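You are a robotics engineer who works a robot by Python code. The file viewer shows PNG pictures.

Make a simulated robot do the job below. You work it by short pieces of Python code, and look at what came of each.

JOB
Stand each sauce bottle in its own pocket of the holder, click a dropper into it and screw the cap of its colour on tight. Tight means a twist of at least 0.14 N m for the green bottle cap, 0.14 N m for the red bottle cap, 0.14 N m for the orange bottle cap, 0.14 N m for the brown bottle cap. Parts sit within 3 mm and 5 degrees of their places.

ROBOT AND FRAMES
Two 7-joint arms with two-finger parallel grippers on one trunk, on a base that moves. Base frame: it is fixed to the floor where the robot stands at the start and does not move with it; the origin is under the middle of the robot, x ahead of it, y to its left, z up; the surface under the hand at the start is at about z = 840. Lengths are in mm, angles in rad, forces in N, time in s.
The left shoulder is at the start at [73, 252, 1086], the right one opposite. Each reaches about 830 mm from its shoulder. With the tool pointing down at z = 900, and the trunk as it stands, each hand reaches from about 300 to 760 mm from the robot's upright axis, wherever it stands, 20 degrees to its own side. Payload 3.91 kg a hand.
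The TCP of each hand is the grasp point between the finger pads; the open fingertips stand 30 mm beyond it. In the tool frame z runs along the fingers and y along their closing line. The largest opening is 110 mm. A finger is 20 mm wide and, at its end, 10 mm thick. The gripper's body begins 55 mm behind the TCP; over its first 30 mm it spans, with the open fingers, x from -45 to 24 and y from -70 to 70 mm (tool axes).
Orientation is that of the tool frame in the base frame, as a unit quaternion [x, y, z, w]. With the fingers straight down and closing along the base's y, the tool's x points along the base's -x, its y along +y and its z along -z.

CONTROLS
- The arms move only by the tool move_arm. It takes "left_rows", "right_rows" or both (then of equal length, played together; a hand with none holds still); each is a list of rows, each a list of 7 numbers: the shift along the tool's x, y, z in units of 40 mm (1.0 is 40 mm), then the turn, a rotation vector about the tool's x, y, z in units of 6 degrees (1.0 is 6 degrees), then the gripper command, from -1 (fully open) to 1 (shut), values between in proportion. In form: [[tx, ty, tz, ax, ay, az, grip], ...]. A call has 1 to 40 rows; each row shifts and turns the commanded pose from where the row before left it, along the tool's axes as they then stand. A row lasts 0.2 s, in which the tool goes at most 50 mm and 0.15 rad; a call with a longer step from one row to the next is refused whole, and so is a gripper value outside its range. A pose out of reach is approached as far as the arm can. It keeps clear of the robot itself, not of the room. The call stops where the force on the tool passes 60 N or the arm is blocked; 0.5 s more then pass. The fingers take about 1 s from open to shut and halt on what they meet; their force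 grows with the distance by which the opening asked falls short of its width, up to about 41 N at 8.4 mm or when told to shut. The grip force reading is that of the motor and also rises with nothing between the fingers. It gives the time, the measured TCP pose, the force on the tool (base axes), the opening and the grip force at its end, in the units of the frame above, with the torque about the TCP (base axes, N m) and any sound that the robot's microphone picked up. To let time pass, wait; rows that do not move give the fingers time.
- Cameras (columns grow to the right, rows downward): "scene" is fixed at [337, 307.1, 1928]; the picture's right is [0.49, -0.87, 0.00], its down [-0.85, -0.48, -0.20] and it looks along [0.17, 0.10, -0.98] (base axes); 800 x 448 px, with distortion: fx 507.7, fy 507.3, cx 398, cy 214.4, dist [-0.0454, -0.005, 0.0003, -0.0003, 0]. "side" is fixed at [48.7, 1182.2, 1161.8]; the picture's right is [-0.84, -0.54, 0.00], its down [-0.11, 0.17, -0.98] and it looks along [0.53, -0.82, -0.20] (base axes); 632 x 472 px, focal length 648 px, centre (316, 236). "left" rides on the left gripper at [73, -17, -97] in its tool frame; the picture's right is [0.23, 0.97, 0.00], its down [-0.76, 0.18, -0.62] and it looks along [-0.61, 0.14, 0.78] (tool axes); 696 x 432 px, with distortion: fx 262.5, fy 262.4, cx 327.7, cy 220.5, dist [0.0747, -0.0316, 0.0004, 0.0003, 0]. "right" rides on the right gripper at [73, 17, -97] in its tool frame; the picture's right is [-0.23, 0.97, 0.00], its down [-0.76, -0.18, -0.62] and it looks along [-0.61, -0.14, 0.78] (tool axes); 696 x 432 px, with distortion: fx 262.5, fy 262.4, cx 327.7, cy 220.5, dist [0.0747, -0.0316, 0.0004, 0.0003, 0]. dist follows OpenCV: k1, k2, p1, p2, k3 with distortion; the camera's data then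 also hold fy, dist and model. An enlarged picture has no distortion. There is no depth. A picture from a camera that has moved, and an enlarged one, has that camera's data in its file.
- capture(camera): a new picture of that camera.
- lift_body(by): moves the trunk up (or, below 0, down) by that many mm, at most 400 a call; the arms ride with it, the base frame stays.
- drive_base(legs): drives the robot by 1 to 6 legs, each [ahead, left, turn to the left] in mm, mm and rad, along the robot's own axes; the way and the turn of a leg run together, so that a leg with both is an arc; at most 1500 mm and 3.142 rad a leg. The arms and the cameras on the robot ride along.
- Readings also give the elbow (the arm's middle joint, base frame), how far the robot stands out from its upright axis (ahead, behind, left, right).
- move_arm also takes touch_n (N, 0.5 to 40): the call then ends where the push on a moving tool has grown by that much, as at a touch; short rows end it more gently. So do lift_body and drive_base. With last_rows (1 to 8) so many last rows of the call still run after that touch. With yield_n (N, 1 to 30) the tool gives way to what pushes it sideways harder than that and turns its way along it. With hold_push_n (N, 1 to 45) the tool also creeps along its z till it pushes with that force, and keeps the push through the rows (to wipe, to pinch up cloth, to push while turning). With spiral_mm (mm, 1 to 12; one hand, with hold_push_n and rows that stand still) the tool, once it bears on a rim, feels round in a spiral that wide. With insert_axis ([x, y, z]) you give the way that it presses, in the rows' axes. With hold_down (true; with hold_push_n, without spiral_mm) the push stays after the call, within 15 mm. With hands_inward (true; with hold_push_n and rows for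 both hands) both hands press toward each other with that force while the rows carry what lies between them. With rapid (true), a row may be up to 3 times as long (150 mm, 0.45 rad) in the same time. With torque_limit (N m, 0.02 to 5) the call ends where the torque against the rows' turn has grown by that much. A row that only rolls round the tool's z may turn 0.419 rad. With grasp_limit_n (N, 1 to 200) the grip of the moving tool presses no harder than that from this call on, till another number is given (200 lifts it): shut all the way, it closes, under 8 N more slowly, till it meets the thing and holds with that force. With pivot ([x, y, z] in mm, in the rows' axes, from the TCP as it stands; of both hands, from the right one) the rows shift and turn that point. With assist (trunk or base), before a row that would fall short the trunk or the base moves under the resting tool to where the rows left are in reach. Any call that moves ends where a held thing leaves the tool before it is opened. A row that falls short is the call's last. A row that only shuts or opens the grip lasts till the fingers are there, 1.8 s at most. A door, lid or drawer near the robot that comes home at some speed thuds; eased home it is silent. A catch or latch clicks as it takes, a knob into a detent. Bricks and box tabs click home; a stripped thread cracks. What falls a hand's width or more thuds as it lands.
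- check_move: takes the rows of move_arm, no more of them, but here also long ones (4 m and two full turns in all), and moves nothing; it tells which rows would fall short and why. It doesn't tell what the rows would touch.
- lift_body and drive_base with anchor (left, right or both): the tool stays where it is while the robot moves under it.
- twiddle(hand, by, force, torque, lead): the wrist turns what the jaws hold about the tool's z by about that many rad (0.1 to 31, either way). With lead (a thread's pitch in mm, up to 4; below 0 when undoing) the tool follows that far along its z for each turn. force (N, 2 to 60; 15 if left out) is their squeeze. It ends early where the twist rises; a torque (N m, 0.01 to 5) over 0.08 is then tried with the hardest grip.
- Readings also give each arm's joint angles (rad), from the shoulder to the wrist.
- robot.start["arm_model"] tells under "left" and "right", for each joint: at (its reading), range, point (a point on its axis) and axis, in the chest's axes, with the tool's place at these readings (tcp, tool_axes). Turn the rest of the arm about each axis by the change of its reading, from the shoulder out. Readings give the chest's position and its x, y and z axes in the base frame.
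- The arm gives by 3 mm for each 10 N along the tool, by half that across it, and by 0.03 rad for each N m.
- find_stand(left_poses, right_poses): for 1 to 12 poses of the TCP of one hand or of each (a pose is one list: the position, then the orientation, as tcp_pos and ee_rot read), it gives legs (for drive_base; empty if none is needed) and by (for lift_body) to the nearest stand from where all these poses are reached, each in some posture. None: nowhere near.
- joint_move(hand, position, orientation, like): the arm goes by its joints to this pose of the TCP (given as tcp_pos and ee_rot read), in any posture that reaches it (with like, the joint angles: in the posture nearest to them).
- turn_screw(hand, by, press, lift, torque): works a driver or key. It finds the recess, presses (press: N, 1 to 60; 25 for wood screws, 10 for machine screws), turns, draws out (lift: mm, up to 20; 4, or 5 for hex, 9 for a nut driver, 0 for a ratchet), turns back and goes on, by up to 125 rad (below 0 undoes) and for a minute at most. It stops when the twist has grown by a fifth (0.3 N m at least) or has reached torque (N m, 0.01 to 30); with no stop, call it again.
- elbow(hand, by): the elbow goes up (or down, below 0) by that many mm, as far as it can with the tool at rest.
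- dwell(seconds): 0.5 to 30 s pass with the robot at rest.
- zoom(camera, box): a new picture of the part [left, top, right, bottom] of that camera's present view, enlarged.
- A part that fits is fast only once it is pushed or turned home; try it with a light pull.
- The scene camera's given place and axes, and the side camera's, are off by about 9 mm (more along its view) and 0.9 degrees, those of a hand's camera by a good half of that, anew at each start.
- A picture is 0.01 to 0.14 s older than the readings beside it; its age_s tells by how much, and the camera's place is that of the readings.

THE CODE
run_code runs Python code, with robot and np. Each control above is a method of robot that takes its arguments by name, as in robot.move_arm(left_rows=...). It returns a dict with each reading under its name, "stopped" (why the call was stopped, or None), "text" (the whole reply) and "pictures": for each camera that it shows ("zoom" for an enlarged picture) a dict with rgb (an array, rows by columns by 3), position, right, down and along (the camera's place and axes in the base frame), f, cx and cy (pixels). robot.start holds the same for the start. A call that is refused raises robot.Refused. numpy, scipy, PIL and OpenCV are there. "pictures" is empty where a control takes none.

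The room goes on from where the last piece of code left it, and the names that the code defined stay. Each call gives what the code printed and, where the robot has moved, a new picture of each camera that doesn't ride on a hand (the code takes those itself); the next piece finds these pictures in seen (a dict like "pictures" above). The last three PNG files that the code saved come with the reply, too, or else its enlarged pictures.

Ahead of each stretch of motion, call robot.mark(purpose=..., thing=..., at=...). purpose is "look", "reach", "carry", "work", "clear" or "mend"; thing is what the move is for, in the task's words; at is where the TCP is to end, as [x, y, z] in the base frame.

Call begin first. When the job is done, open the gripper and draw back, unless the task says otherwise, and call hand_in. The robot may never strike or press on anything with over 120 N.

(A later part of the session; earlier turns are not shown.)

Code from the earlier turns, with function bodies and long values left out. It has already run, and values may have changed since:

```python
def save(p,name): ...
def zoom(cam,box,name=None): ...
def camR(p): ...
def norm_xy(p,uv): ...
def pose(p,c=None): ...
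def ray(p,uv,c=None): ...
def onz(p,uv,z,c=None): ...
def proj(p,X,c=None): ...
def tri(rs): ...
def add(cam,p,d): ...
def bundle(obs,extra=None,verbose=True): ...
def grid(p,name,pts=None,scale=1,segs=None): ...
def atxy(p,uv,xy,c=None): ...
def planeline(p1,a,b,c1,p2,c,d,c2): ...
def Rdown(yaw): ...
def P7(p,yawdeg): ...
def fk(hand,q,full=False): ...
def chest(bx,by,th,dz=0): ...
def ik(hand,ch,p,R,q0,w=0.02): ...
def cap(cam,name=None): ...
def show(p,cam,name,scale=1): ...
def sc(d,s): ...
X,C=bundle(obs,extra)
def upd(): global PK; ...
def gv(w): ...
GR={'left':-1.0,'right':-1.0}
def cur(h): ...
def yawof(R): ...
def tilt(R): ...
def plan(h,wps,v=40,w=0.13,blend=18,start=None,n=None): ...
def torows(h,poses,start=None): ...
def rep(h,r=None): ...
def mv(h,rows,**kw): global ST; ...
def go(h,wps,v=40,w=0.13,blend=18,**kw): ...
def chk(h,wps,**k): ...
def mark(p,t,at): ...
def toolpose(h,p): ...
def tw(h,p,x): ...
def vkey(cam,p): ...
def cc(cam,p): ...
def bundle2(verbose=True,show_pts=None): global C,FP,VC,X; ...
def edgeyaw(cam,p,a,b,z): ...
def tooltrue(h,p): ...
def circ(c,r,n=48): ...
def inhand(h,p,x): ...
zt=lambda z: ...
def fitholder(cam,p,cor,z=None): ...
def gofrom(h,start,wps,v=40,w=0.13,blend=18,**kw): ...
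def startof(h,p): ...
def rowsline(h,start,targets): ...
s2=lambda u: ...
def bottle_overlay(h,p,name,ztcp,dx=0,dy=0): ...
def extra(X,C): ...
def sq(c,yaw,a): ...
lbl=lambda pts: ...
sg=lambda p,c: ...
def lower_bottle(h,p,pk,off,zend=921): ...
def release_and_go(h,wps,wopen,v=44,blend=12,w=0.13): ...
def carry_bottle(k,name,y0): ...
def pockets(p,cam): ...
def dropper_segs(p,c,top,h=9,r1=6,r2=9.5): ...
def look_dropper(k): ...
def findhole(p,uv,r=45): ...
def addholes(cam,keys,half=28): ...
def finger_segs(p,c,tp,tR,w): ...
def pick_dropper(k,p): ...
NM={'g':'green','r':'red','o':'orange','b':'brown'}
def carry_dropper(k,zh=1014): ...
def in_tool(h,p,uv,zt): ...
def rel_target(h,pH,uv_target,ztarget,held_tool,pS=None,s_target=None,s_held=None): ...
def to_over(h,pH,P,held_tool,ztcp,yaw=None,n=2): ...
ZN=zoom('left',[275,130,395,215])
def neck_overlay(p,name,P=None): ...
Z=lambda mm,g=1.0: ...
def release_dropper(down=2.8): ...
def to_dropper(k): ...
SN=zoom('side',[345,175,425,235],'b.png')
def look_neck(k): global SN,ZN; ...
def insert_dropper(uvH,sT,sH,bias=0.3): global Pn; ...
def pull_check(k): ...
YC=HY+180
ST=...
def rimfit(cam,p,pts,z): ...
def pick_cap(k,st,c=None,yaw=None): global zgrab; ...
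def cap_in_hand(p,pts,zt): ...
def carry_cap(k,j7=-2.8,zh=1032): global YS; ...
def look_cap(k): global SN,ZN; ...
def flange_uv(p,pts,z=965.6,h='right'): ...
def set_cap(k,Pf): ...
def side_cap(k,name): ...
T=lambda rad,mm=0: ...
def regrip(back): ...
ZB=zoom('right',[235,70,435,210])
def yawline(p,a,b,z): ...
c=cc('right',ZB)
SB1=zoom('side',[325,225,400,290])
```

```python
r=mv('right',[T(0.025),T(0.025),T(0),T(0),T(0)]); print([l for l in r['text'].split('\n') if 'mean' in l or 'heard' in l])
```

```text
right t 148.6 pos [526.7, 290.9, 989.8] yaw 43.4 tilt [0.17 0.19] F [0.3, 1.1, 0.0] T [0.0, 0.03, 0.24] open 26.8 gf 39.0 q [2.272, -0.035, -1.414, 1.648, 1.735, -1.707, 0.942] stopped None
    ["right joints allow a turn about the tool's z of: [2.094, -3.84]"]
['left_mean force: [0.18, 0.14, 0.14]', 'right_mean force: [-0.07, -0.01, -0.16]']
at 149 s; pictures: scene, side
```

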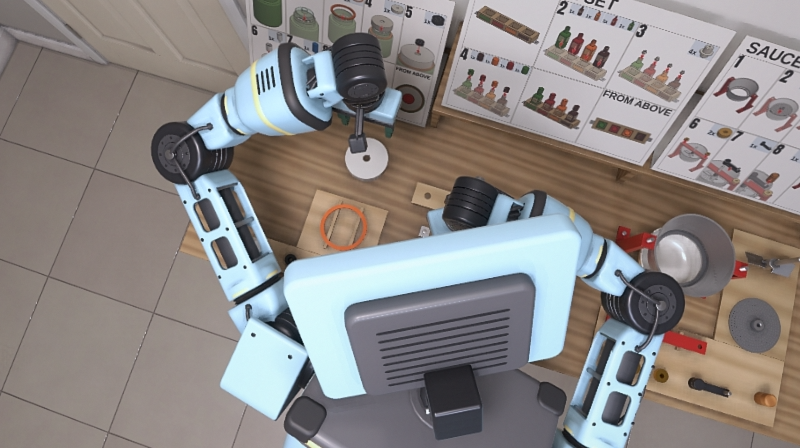

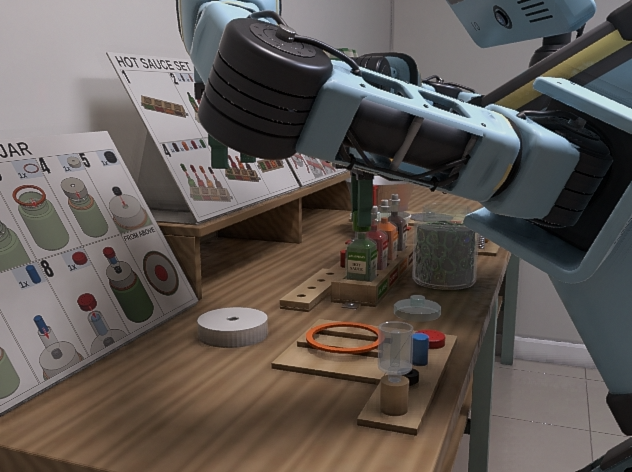

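```python
mv('right',[T(-0.035),T(-0.03)])
ZB=zoom('right',[235,70,435,210]); grid(ZB,'c.png',scale=2)
def to_cap(k):
    p0=cur('right')[0]; c=X[k]; y0=yawof(cur('right')[1])
    q7=ST['right_joint angles'][6]; 
    while y0+np.degrees(q7+1.8)<YC-180: y0+=360
    while y0+np.degrees(q7+1.8)>YC+180: y0-=360
    mark('clear','bottle cap',[p0[0],p0[1],1030]); GR['right']=gv(36)
    st=(p0,cur('right')[1]); d=YC-y0
    W=[([p0[0],p0[1],1030],y0+d*0.2,gv(36)),([c[0]+3,c[1]+2,1036],y0+d*0.95,gv(36)),([c[0]+3,c[1],985],YC,gv(36)),([c[0],c[1],912],YC,gv(36))]
    ps=plan('right',W,v=38,w=0.125,blend=10); rows=[T(0)]+torows('right',ps); t=robot.check_move(right_rows=rows)['text']; print(t,len(rows),y0)
    if 'every row' in t:
        mv('right',rows[:1]); mark('reach',NM[k[1]]+' bottle cap',[c[0],c[1],888]); mv('right',rows[1:])
        p=zoom('right',[270,105,410,205]); cR=cc('right',p); grid(p,'a.png',scale=2,segs=[proj(p,circ(X[k],13),cR)]); return p
ZC=to_cap('cr'); SB1=zoom('side',[325,195,420,285],'b.png')
```

```text
right t 149.4 pos [526.9, 290.8, 989.8] yaw 46.8 tilt [0.16 0.2 ] F [0.0, -0.2, 0.1] T [0.02, 0.0, 0.03] open 26.8 gf 39.3 q [2.267, -0.037, -1.408, 1.646, 1.731, -1.71, 0.883] stopped None
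    ["right joints allow a turn about the tool's z of: [2.443, -3.84]"]
every row is in reach 31 46.773252599441776
right t 149.9 pos [526.9, 290.9, 989.8] yaw 46.8 tilt [0.01 0.26] F [-0.4, -0.2, 0.2] T [-0.01, 0.01, 0.01] open 35.9 gf 0.1 q [2.267, -0.037, -1.408, 1.646, 1.731, -1.71, 0.883] stopped None
    ["right joints allow a turn about the tool's z of: [2.443, -3.84]"]
right t 156.4 pos [625.9, 152.1, 912.0] yaw -168.4 tilt [-0.09 -0.24] F [-0.3, -0.1, 0.7] T [0.04, -0.01, 0.04] open 35.9 gf 0.0 q [2.128, 0.346, -1.52, 1.703, 1.593, -1.627, -1.991] stopped None
    ["right joints allow a turn about the tool's z of: [5.061, -0.873]"]
at 156 s; pictures: scene, side, c.png, a.png, b.png
```

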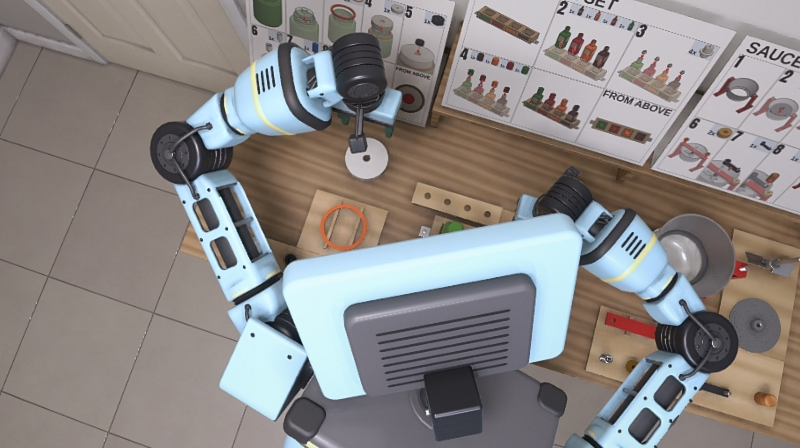

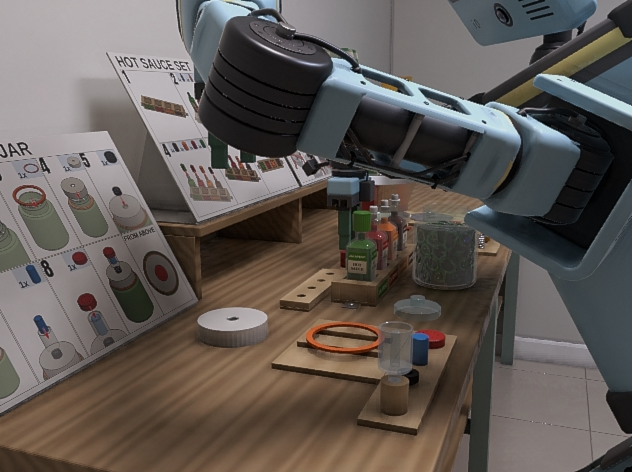

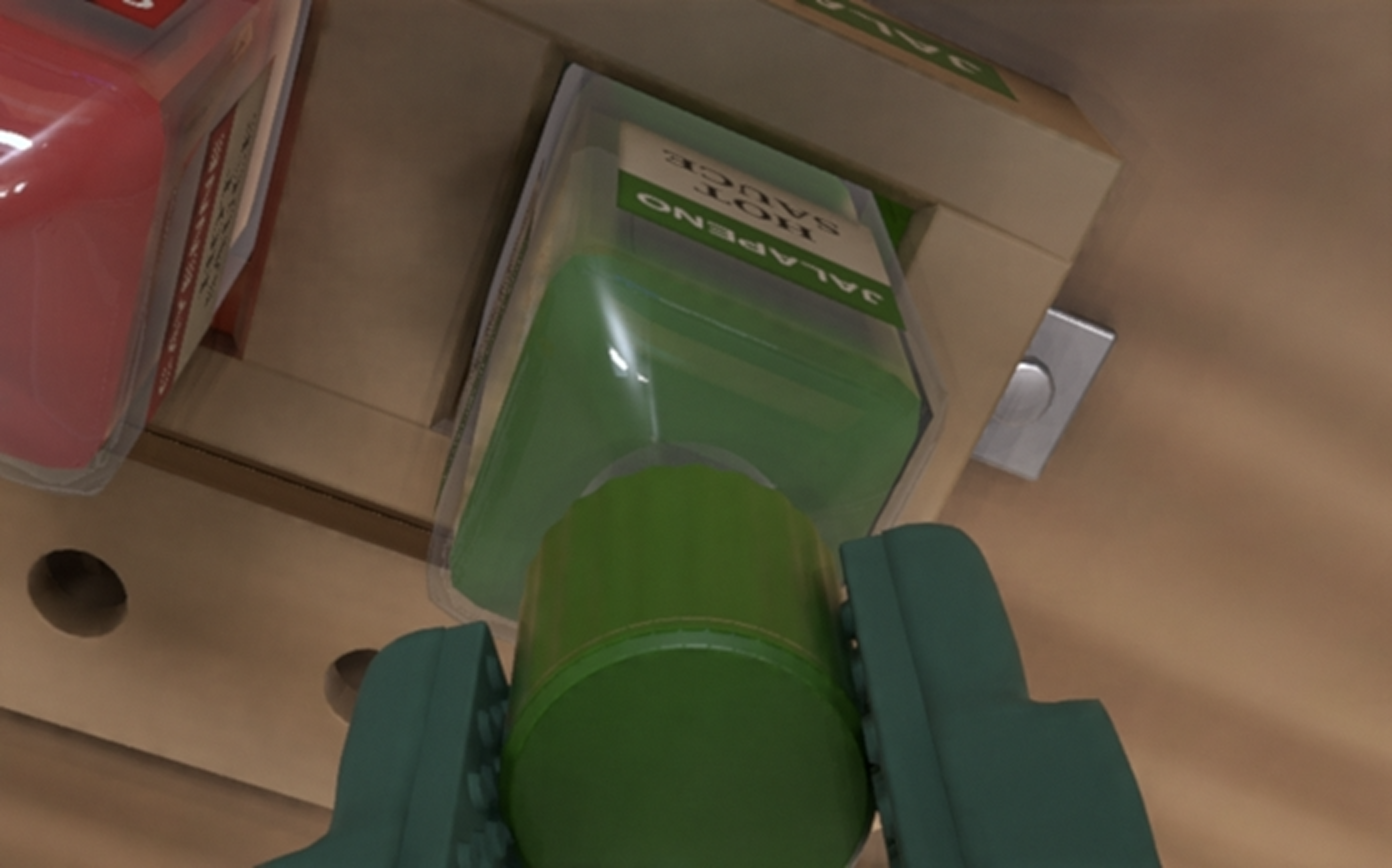

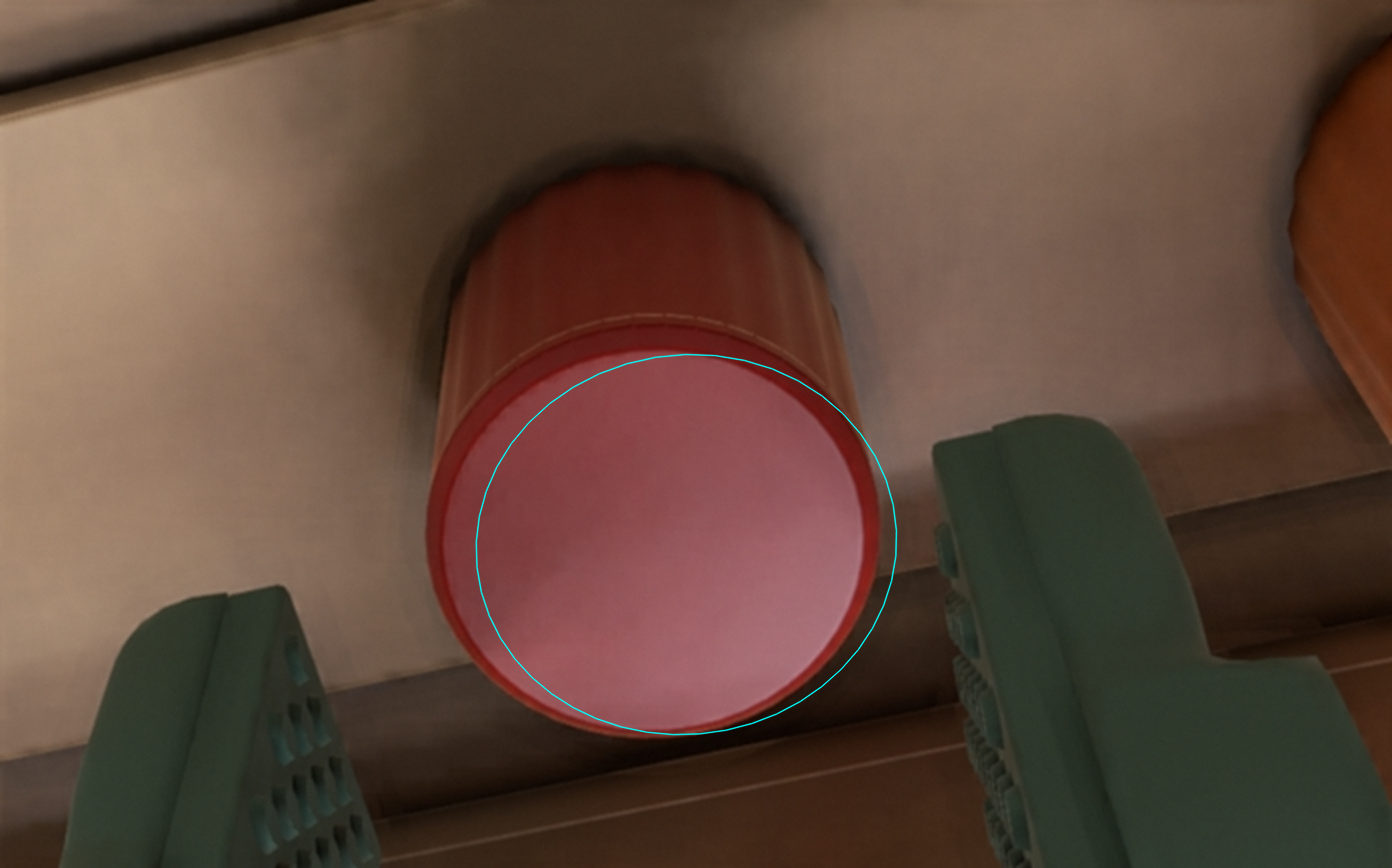

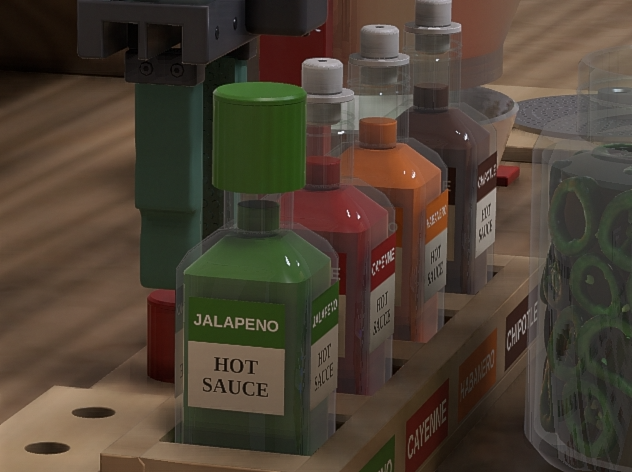

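```python
print('green label',yawline(ZB,(619,170),(892,287),905.6),'holder',yawline(ZB,(556,36),(1072,262),873.6))
def rimcenter(p,pts,z=872.6):
    return onz(p,rimfit('right',p,pts,z),z,cc('right',p))
c=rimcenter(ZC,[(444,540),(864,540),(655,350),(650,731)]); st=startof('right',ZC); print(c,st[0])
ZC5=pick_cap('cr',st,c)
```

```text
green label 11.593609537941731 holder 11.900119101236768
rim [628.33 152.77 872.6 ] 12.98 0.01
[628.33 152.77 872.6 ] [626.56 154.02 912.54]
right t 158.1 pos [628.8, 150.6, 887.8] yaw -167.8 tilt [0.23 0.02] F [0.4, -0.1, -0.8] T [-0.01, 0.0, -0.01] open 26.7 gf 41.4 q [2.101, 0.353, -1.56, 1.705, 1.557, -1.576, -2.007] stopped None
    ["right joints allow a turn about the tool's z of: [4.887, -0.873]"]
tp [628.78 151.87 889.21]
at 158 s; pictures: scene, side, a.png
```

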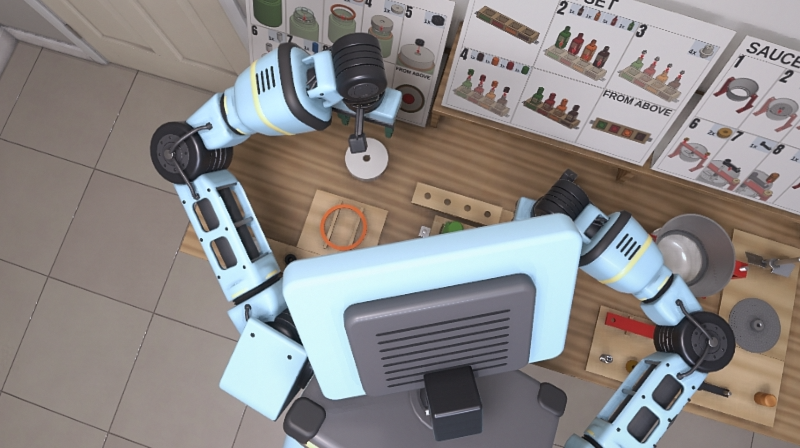

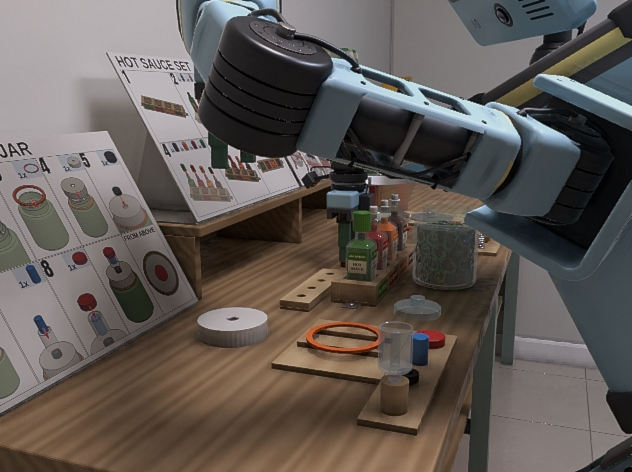

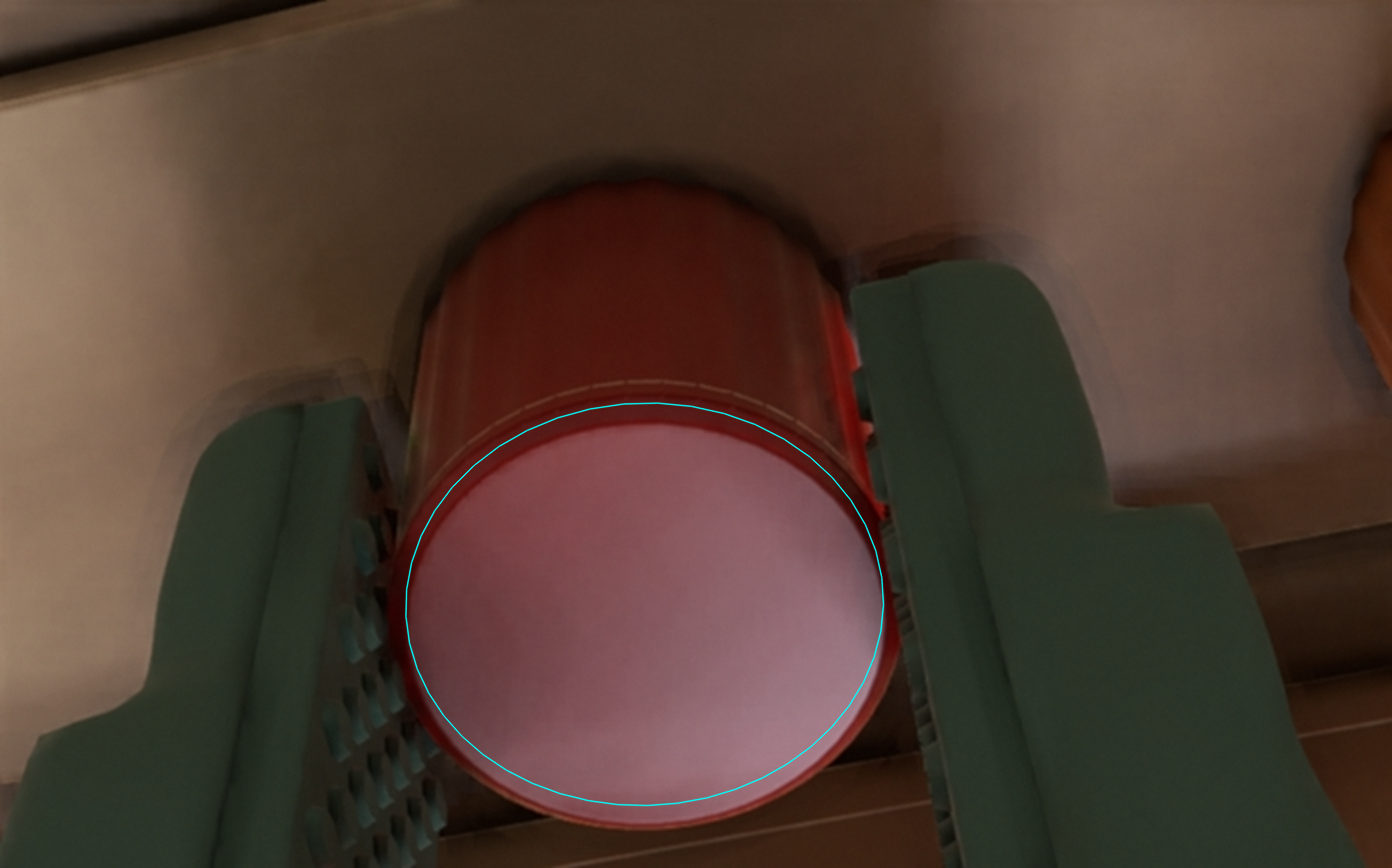

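```python
held=cap_in_hand(ZC5,[(408,628),(885,620),(648,423),(645,824)],15.3)
carry_cap('r'); look_cap('r')
```

```text
cap in hand [-0.89 -0.07 13.01]
[ 2.39  0.19 -1.53  1.82  1.86 -1.59 -1.73] yaw 253.74436221078014
every row is in reach 18
right t 162.1 pos [540.4, 221.5, 1032.3] yaw -106.7 tilt [0.05 0.32] F [-0.1, 0.1, 0.3] T [0.01, 0.0, -0.01] open 26.7 gf 41.2 q [2.307, 0.168, -1.368, 1.773, 1.815, -1.754, -2.779] stopped None
    ["right joints allow a turn about the tool's z of: [6.109, -0.175]"]
pred(2x) [704.6 535. ] [[627.62 760.48]
 [634.5  351.11]] tp [ 540.55  221.37 1033.19]
at 162 s; pictures: scene, side, b.png, c.png
```

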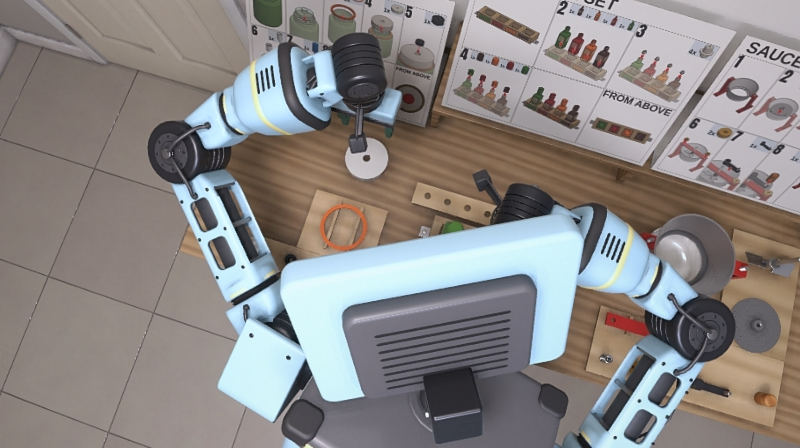

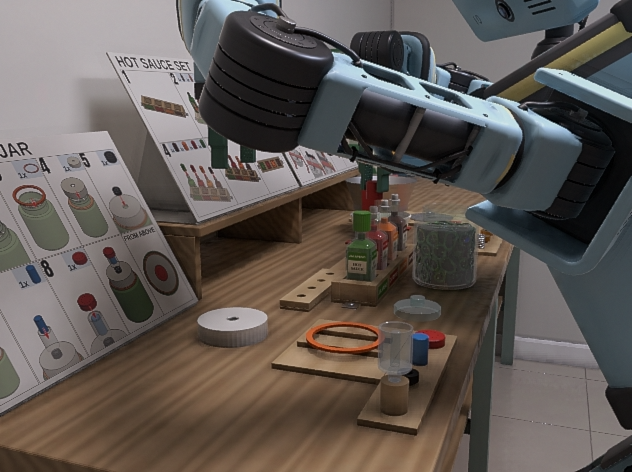

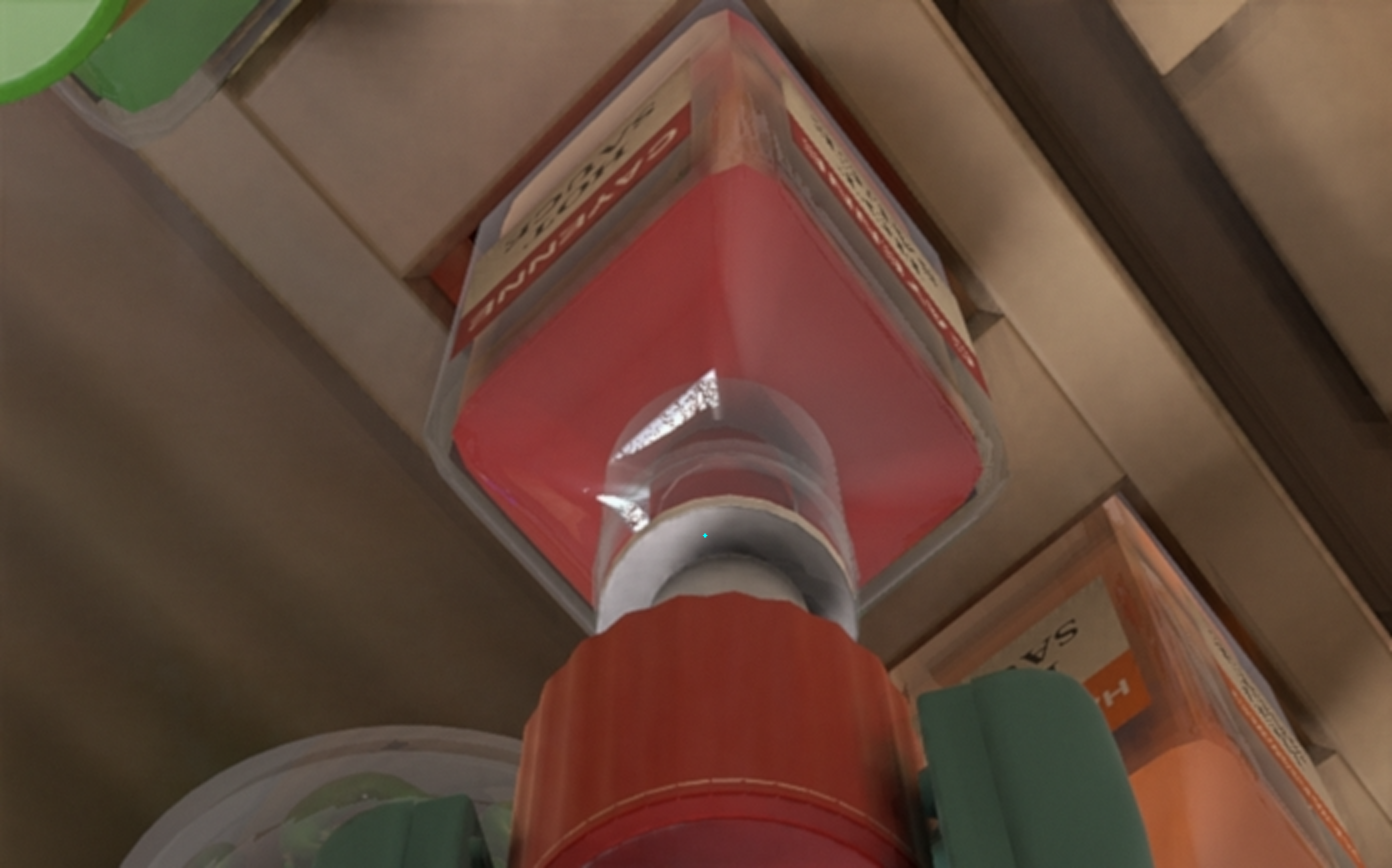

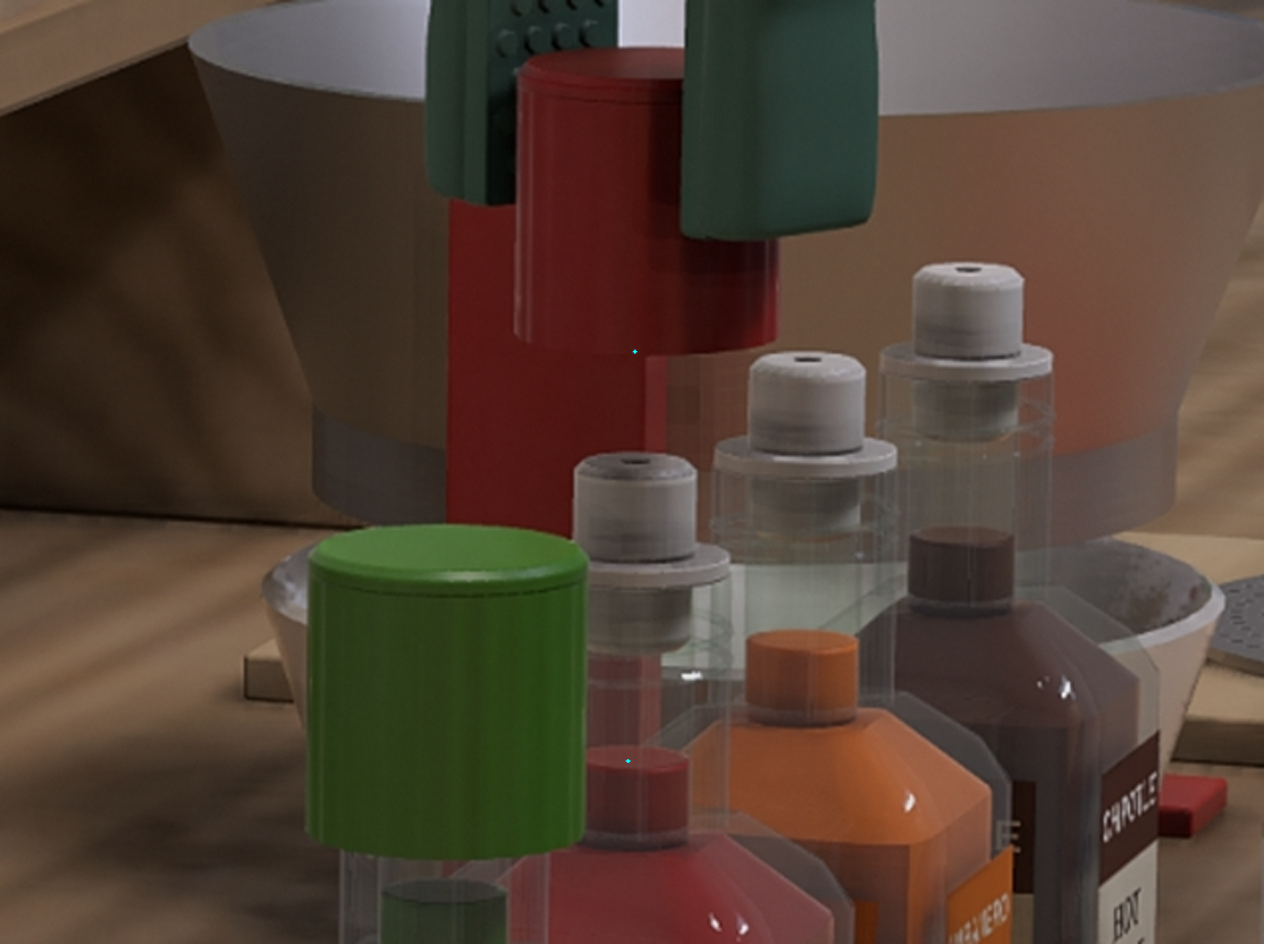

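```python
uvf=flange_uv(ZN,[(598,625),(613,572),(660,524),(728,504),(800,527),(845,580),(857,630)])
Pf=rel_target('right',ZN,uvf,965.3,held+[0,0,29.6],SN,s2((634.5,556)),s2((645.5,337)))
set_cap('r',Pf); s0=side_cap('r','a.png'); _=zoom('right',[235,70,435,210],'b.png')
```

```text
flange [541.58 221.27] [ 0.05  0.01 -0.01  0.08 -0.07 -0.06  0.16]
hand only [541.52 221.16 965.3 ] both [541.25 220.81 964.6 ] res [-0.35  0.54 -0.87 -0.6  -0.12] held [540.3  220.63 988.29] offset [0.94 0.18]
right t 164.7 pos [541.1, 220.6, 1000.6] yaw -106.1 tilt [0.02 0.16] F [-0.4, -0.1, 0.3] T [-0.04, -0.01, 0.01] open 26.7 gf 41.0 q [2.26, 0.176, -1.421, 1.808, 1.763, -1.705, -2.784] stopped stopped in row 11 (right hand): the force on the tool changed by as much as was asked; the commanded pose now lies on the row's line, as far along as the tool got
    ["right joints allow a turn about the tool's z of: [6.109, -0.175]", "stopped in row 11 (right hand): the force on the tool changed by as much as was asked; the commanded pose now lies on the row's line, as far along as the tool got"]
at 165 s; pictures: scene, side, a.png, b.png
```

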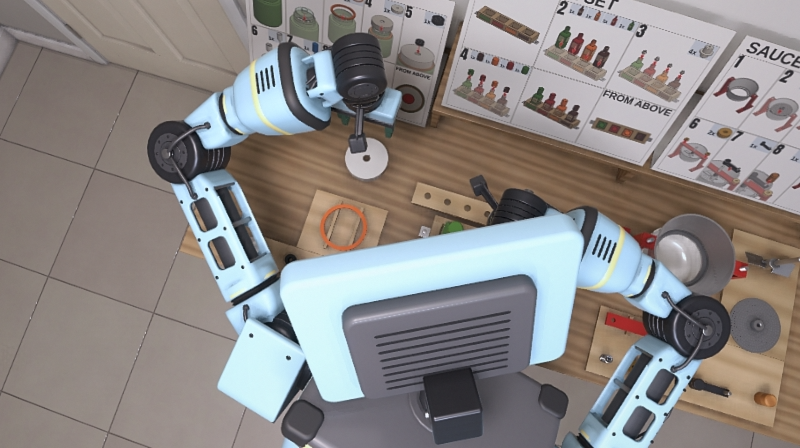

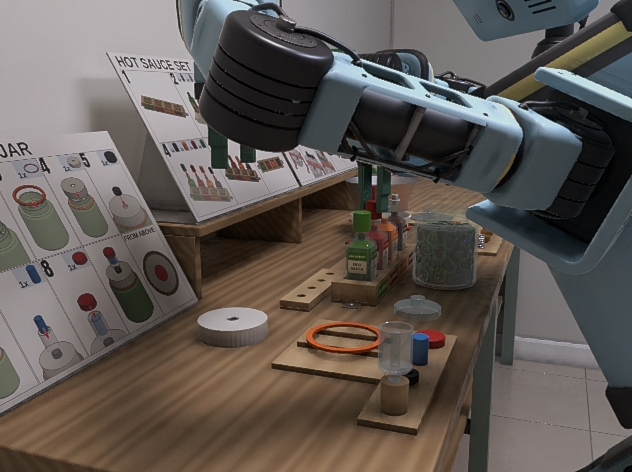

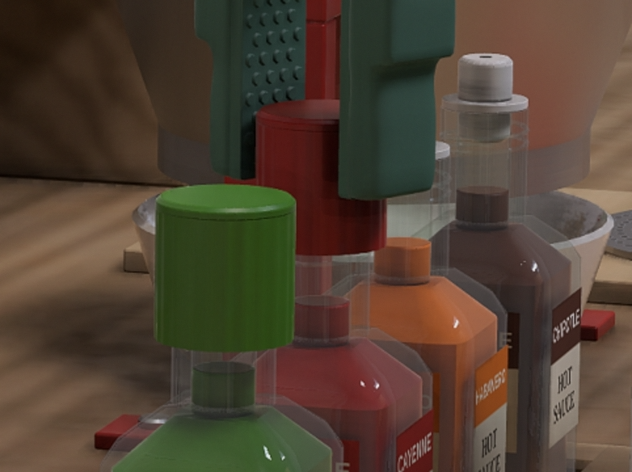

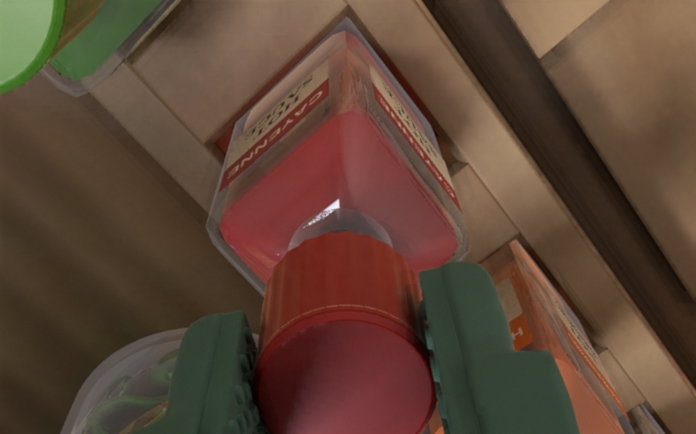

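```python
def run_down(k):
    p0=cur('right')[0]; mark('work',NM[k]+' bottle cap',[p0[0],p0[1],991]); total=0
    for i,(amt,step) in enumerate(((5.55,0.28),(5.55,0.28),(3.6,0.16))):
        if i: regrip(5.55 if i==1 else 4.6)
        n=int(np.ceil((amt-0.28)/step)); rows=[T(0.14)]+[T((amt-0.28)/n)]*n+[T(0.14)]
        q0=ST['right_joint angles'][6]
        r=mv('right',rows,hold_push_n=4,torque_limit=0.1,grasp_limit_n=14); total+=ST['right_joint angles'][6]-q0
        print('turned',total)
        if r['stopped'] or 'heard' in r['text']: break
    return total,r
tot,r=run_down('r'); s1=side_cap('r','a.png'); _=zoom('right',[235,70,435,210],'b.png')
```

```text
right t 169.3 pos [541.2, 220.7, 996.7] yaw -64.0 tilt [-0.19  0.12] F [-1.3, -1.0, 6.1] T [-0.08, 0.05, 0.03] open 27.1 gf 14.2 q [2.51, 0.18, -1.688, 1.805, 1.955, -1.443, 2.69] stopped None
    ["right joints allow a turn about the tool's z of: [0.524, -5.76]"]
turned 5.474
right t 174.5 pos [540.1, 221.5, 994.8] yaw -105.7 tilt [-0.16  0.02] F [0.2, -0.1, -0.1] T [0.0, 0.0, 0.04] open 27.1 gf 11.9 q [2.187, 0.164, -1.361, 1.81, 1.707, -1.766, -2.777] stopped None
    ["right joints allow a turn about the tool's z of: [6.109, -0.175]"]
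right t 179.1 pos [539.6, 222.1, 992.0] yaw -63.9 tilt [-0.16 -0.04] F [-0.3, 0.7, 3.8] T [-0.01, -0.02, 0.05] open 27.1 gf 11.3 q [2.34, 0.185, -1.529, 1.813, 1.819, -1.595, 2.747] stopped None
    ["right joints allow a turn about the tool's z of: [0.524, -5.76]"]
turned 10.998000000000001
right t 183.5 pos [540.0, 221.2, 990.0] yaw -160.1 tilt [-0.32 -0.17] F [0.4, -0.7, -0.3] T [-0.01, -0.01, 0.02] open 27.3 gf 11.8 q [2.215, 0.171, -1.398, 1.813, 1.724, -1.731, -1.831] stopped None
    ["right joints allow a turn about the tool's z of: [5.236, -1.047]"]
right t 185.8 pos [540.7, 220.5, 989.6] yaw 130.8 tilt [-0.16  0.2 ] F [-0.2, -1.0, 0.0] T [0.06, 0.02, -0.04] open 27.3 gf 11.9 q [2.231, 0.176, -1.417, 1.817, 1.735, -1.707, -0.63] stopped stopped in row 10 (right hand): the torque grew by the amount asked; the commanded pose is now the measured one
    ["right joints allow a turn about the tool's z of: [4.014, -2.269]", 'stopped in row 10 (right hand): the torque grew by the amount asked; the commanded pose is now the measured one']
turned 12.199000000000002
at 186 s; pictures: scene, side, a.png, b.png
```

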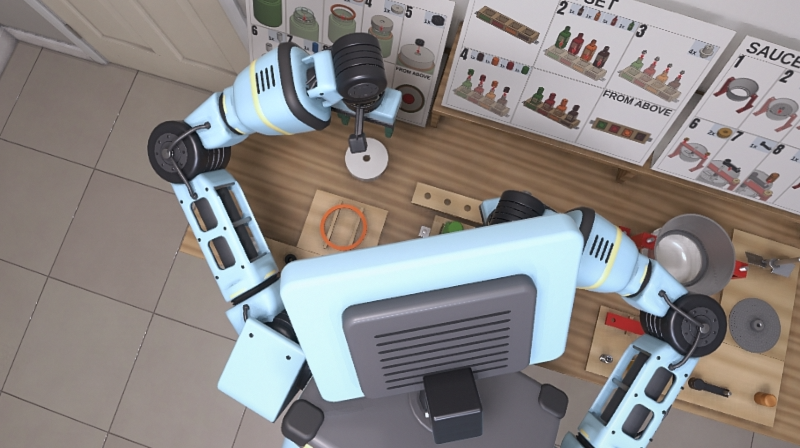

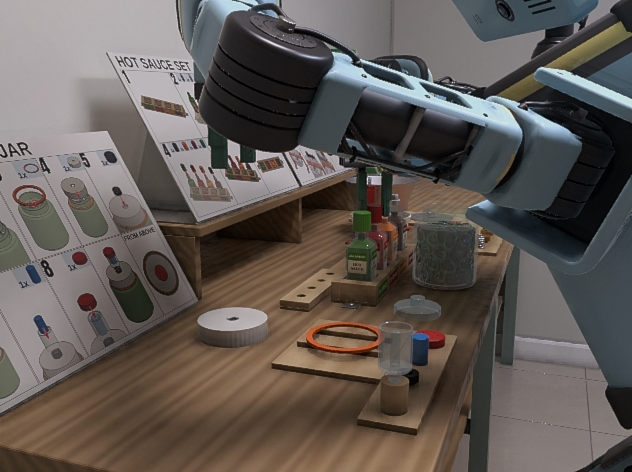

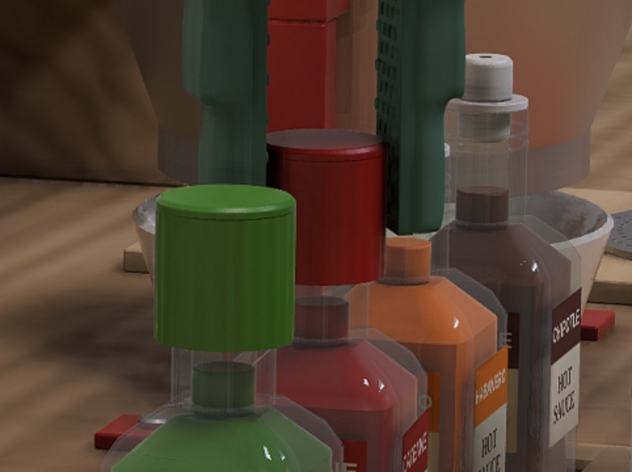

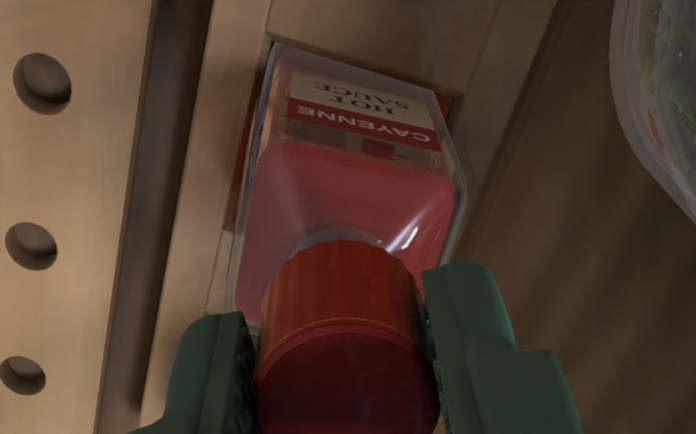

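```python
def tighten(amt):
    n=int(round(amt/0.04)); r=mv('right',[T(0),T(0)]+[T(amt/n)]*n+[T(0),T(0)],torque_limit=0.3,grasp_limit_n=200); return r
r=tighten(0.36)
ZB=zoom('right',[235,70,435,210]); grid(ZB,'b.png',scale=2)
```

```text
right t 189.7 pos [540.6, 220.3, 989.5] yaw 110.9 tilt [-0.12  0.22] F [0.3, -0.6, -0.3] T [0.0, -0.05, 0.25] open 26.7 gf 39.8 q [2.257, 0.182, -1.44, 1.819, 1.752, -1.682, -0.284] stopped None
    ["right joints allow a turn about the tool's z of: [3.665, -2.618]"]
at 190 s; pictures: scene, side, b.png
```

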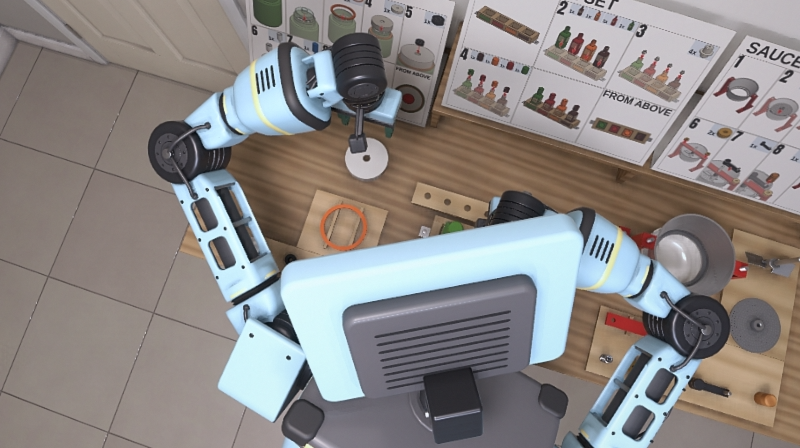

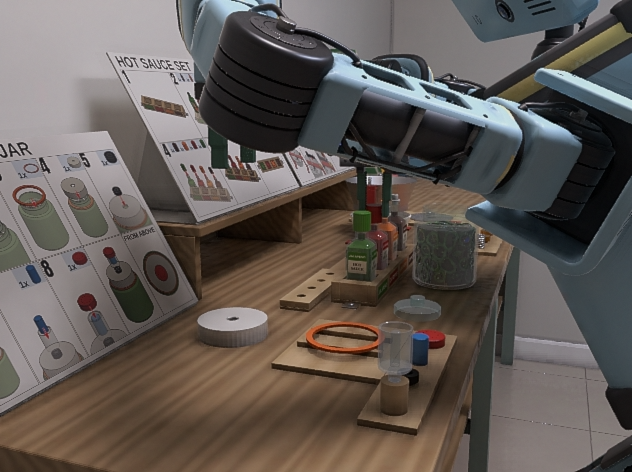

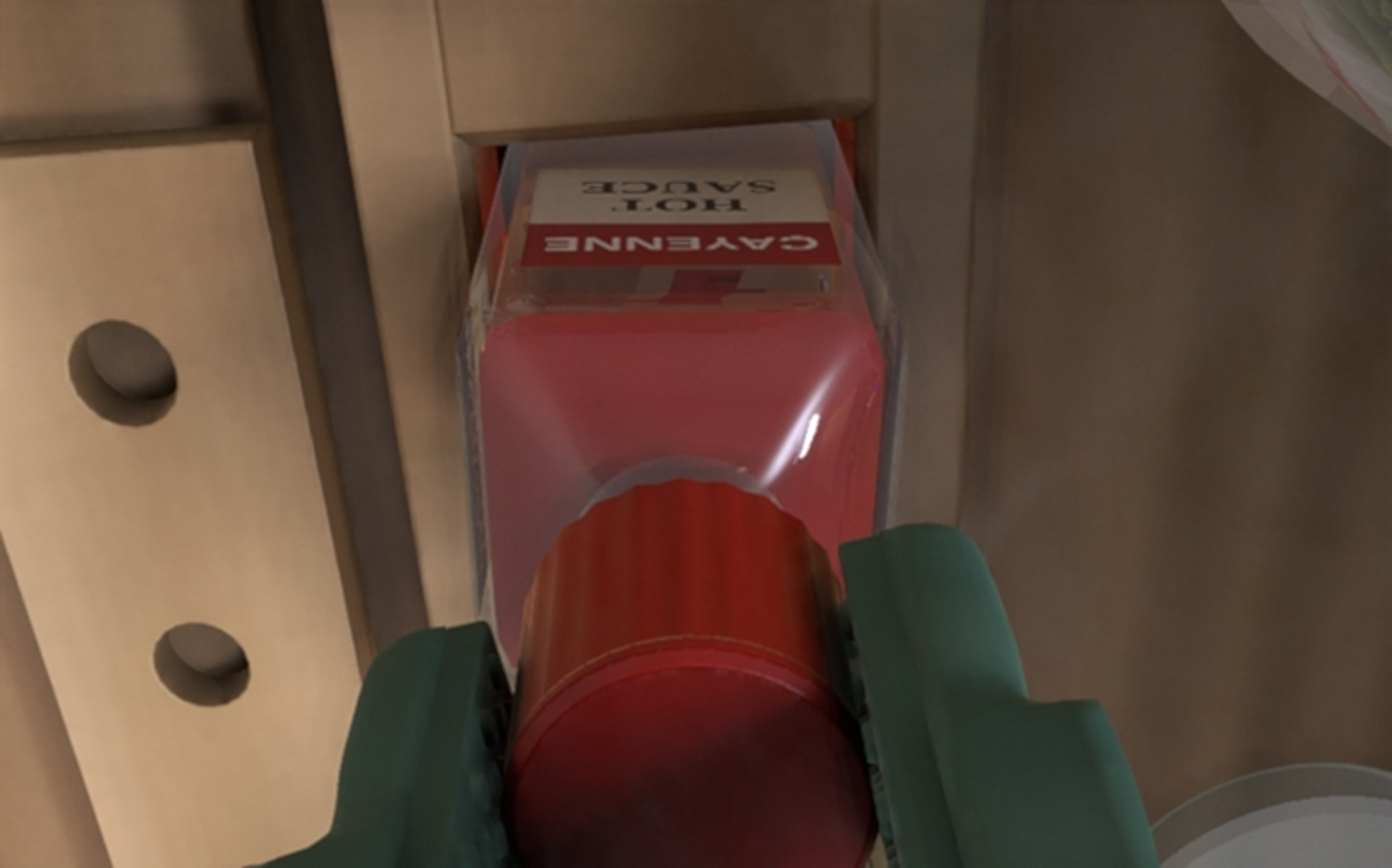

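```python
print('label',yawline(ZB,(528,224),(829,222),905.6),'holder',yawline(ZB,(455,133),(874,103),873.6))
mv('right',[T(-0.035),T(-0.035)])
ZB=zoom('right',[235,70,435,210]); grid(ZB,'c.png',scale=2)
ZC=to_cap('co'); SB1=zoom('side',[325,195,420,285],'b.png')
```

```text
label 7.971745254475422 holder 11.380327181541674
right t 190.4 pos [540.7, 220.2, 989.4] yaw 114.5 tilt [-0.17  0.38] F [0.4, -0.6, 0.3] T [0.0, -0.01, -0.04] open 26.7 gf 39.6 q [2.251, 0.182, -1.435, 1.819, 1.751, -1.688, -0.346] stopped None
    ["right joints allow a turn about the tool's z of: [3.665, -2.618]"]
every row is in reach 19 114.49514547891208
right t 190.9 pos [540.7, 220.2, 989.4] yaw 114.5 tilt [-0.17  0.38] F [-0.2, -0.3, 0.0] T [0.05, 0.01, 0.01] open 35.5 gf 0.1 q [2.251, 0.182, -1.435, 1.819, 1.751, -1.688, -0.346] stopped None
    ["right joints allow a turn about the tool's z of: [3.665, -2.618]"]
right t 195.1 pos [637.8, 94.6, 914.1] yaw -168.5 tilt [-0.06 -0.58] F [0.6, -0.2, -0.1] T [0.02, 0.0, 0.0] open 35.5 gf 0.1 q [2.098, 0.497, -1.52, 1.756, 1.571, -1.627, -2.089] stopped None
    ["right joints allow a turn about the tool's z of: [5.061, -0.873]"]
at 195 s; pictures: scene, side, c.png, a.png, b.png
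```

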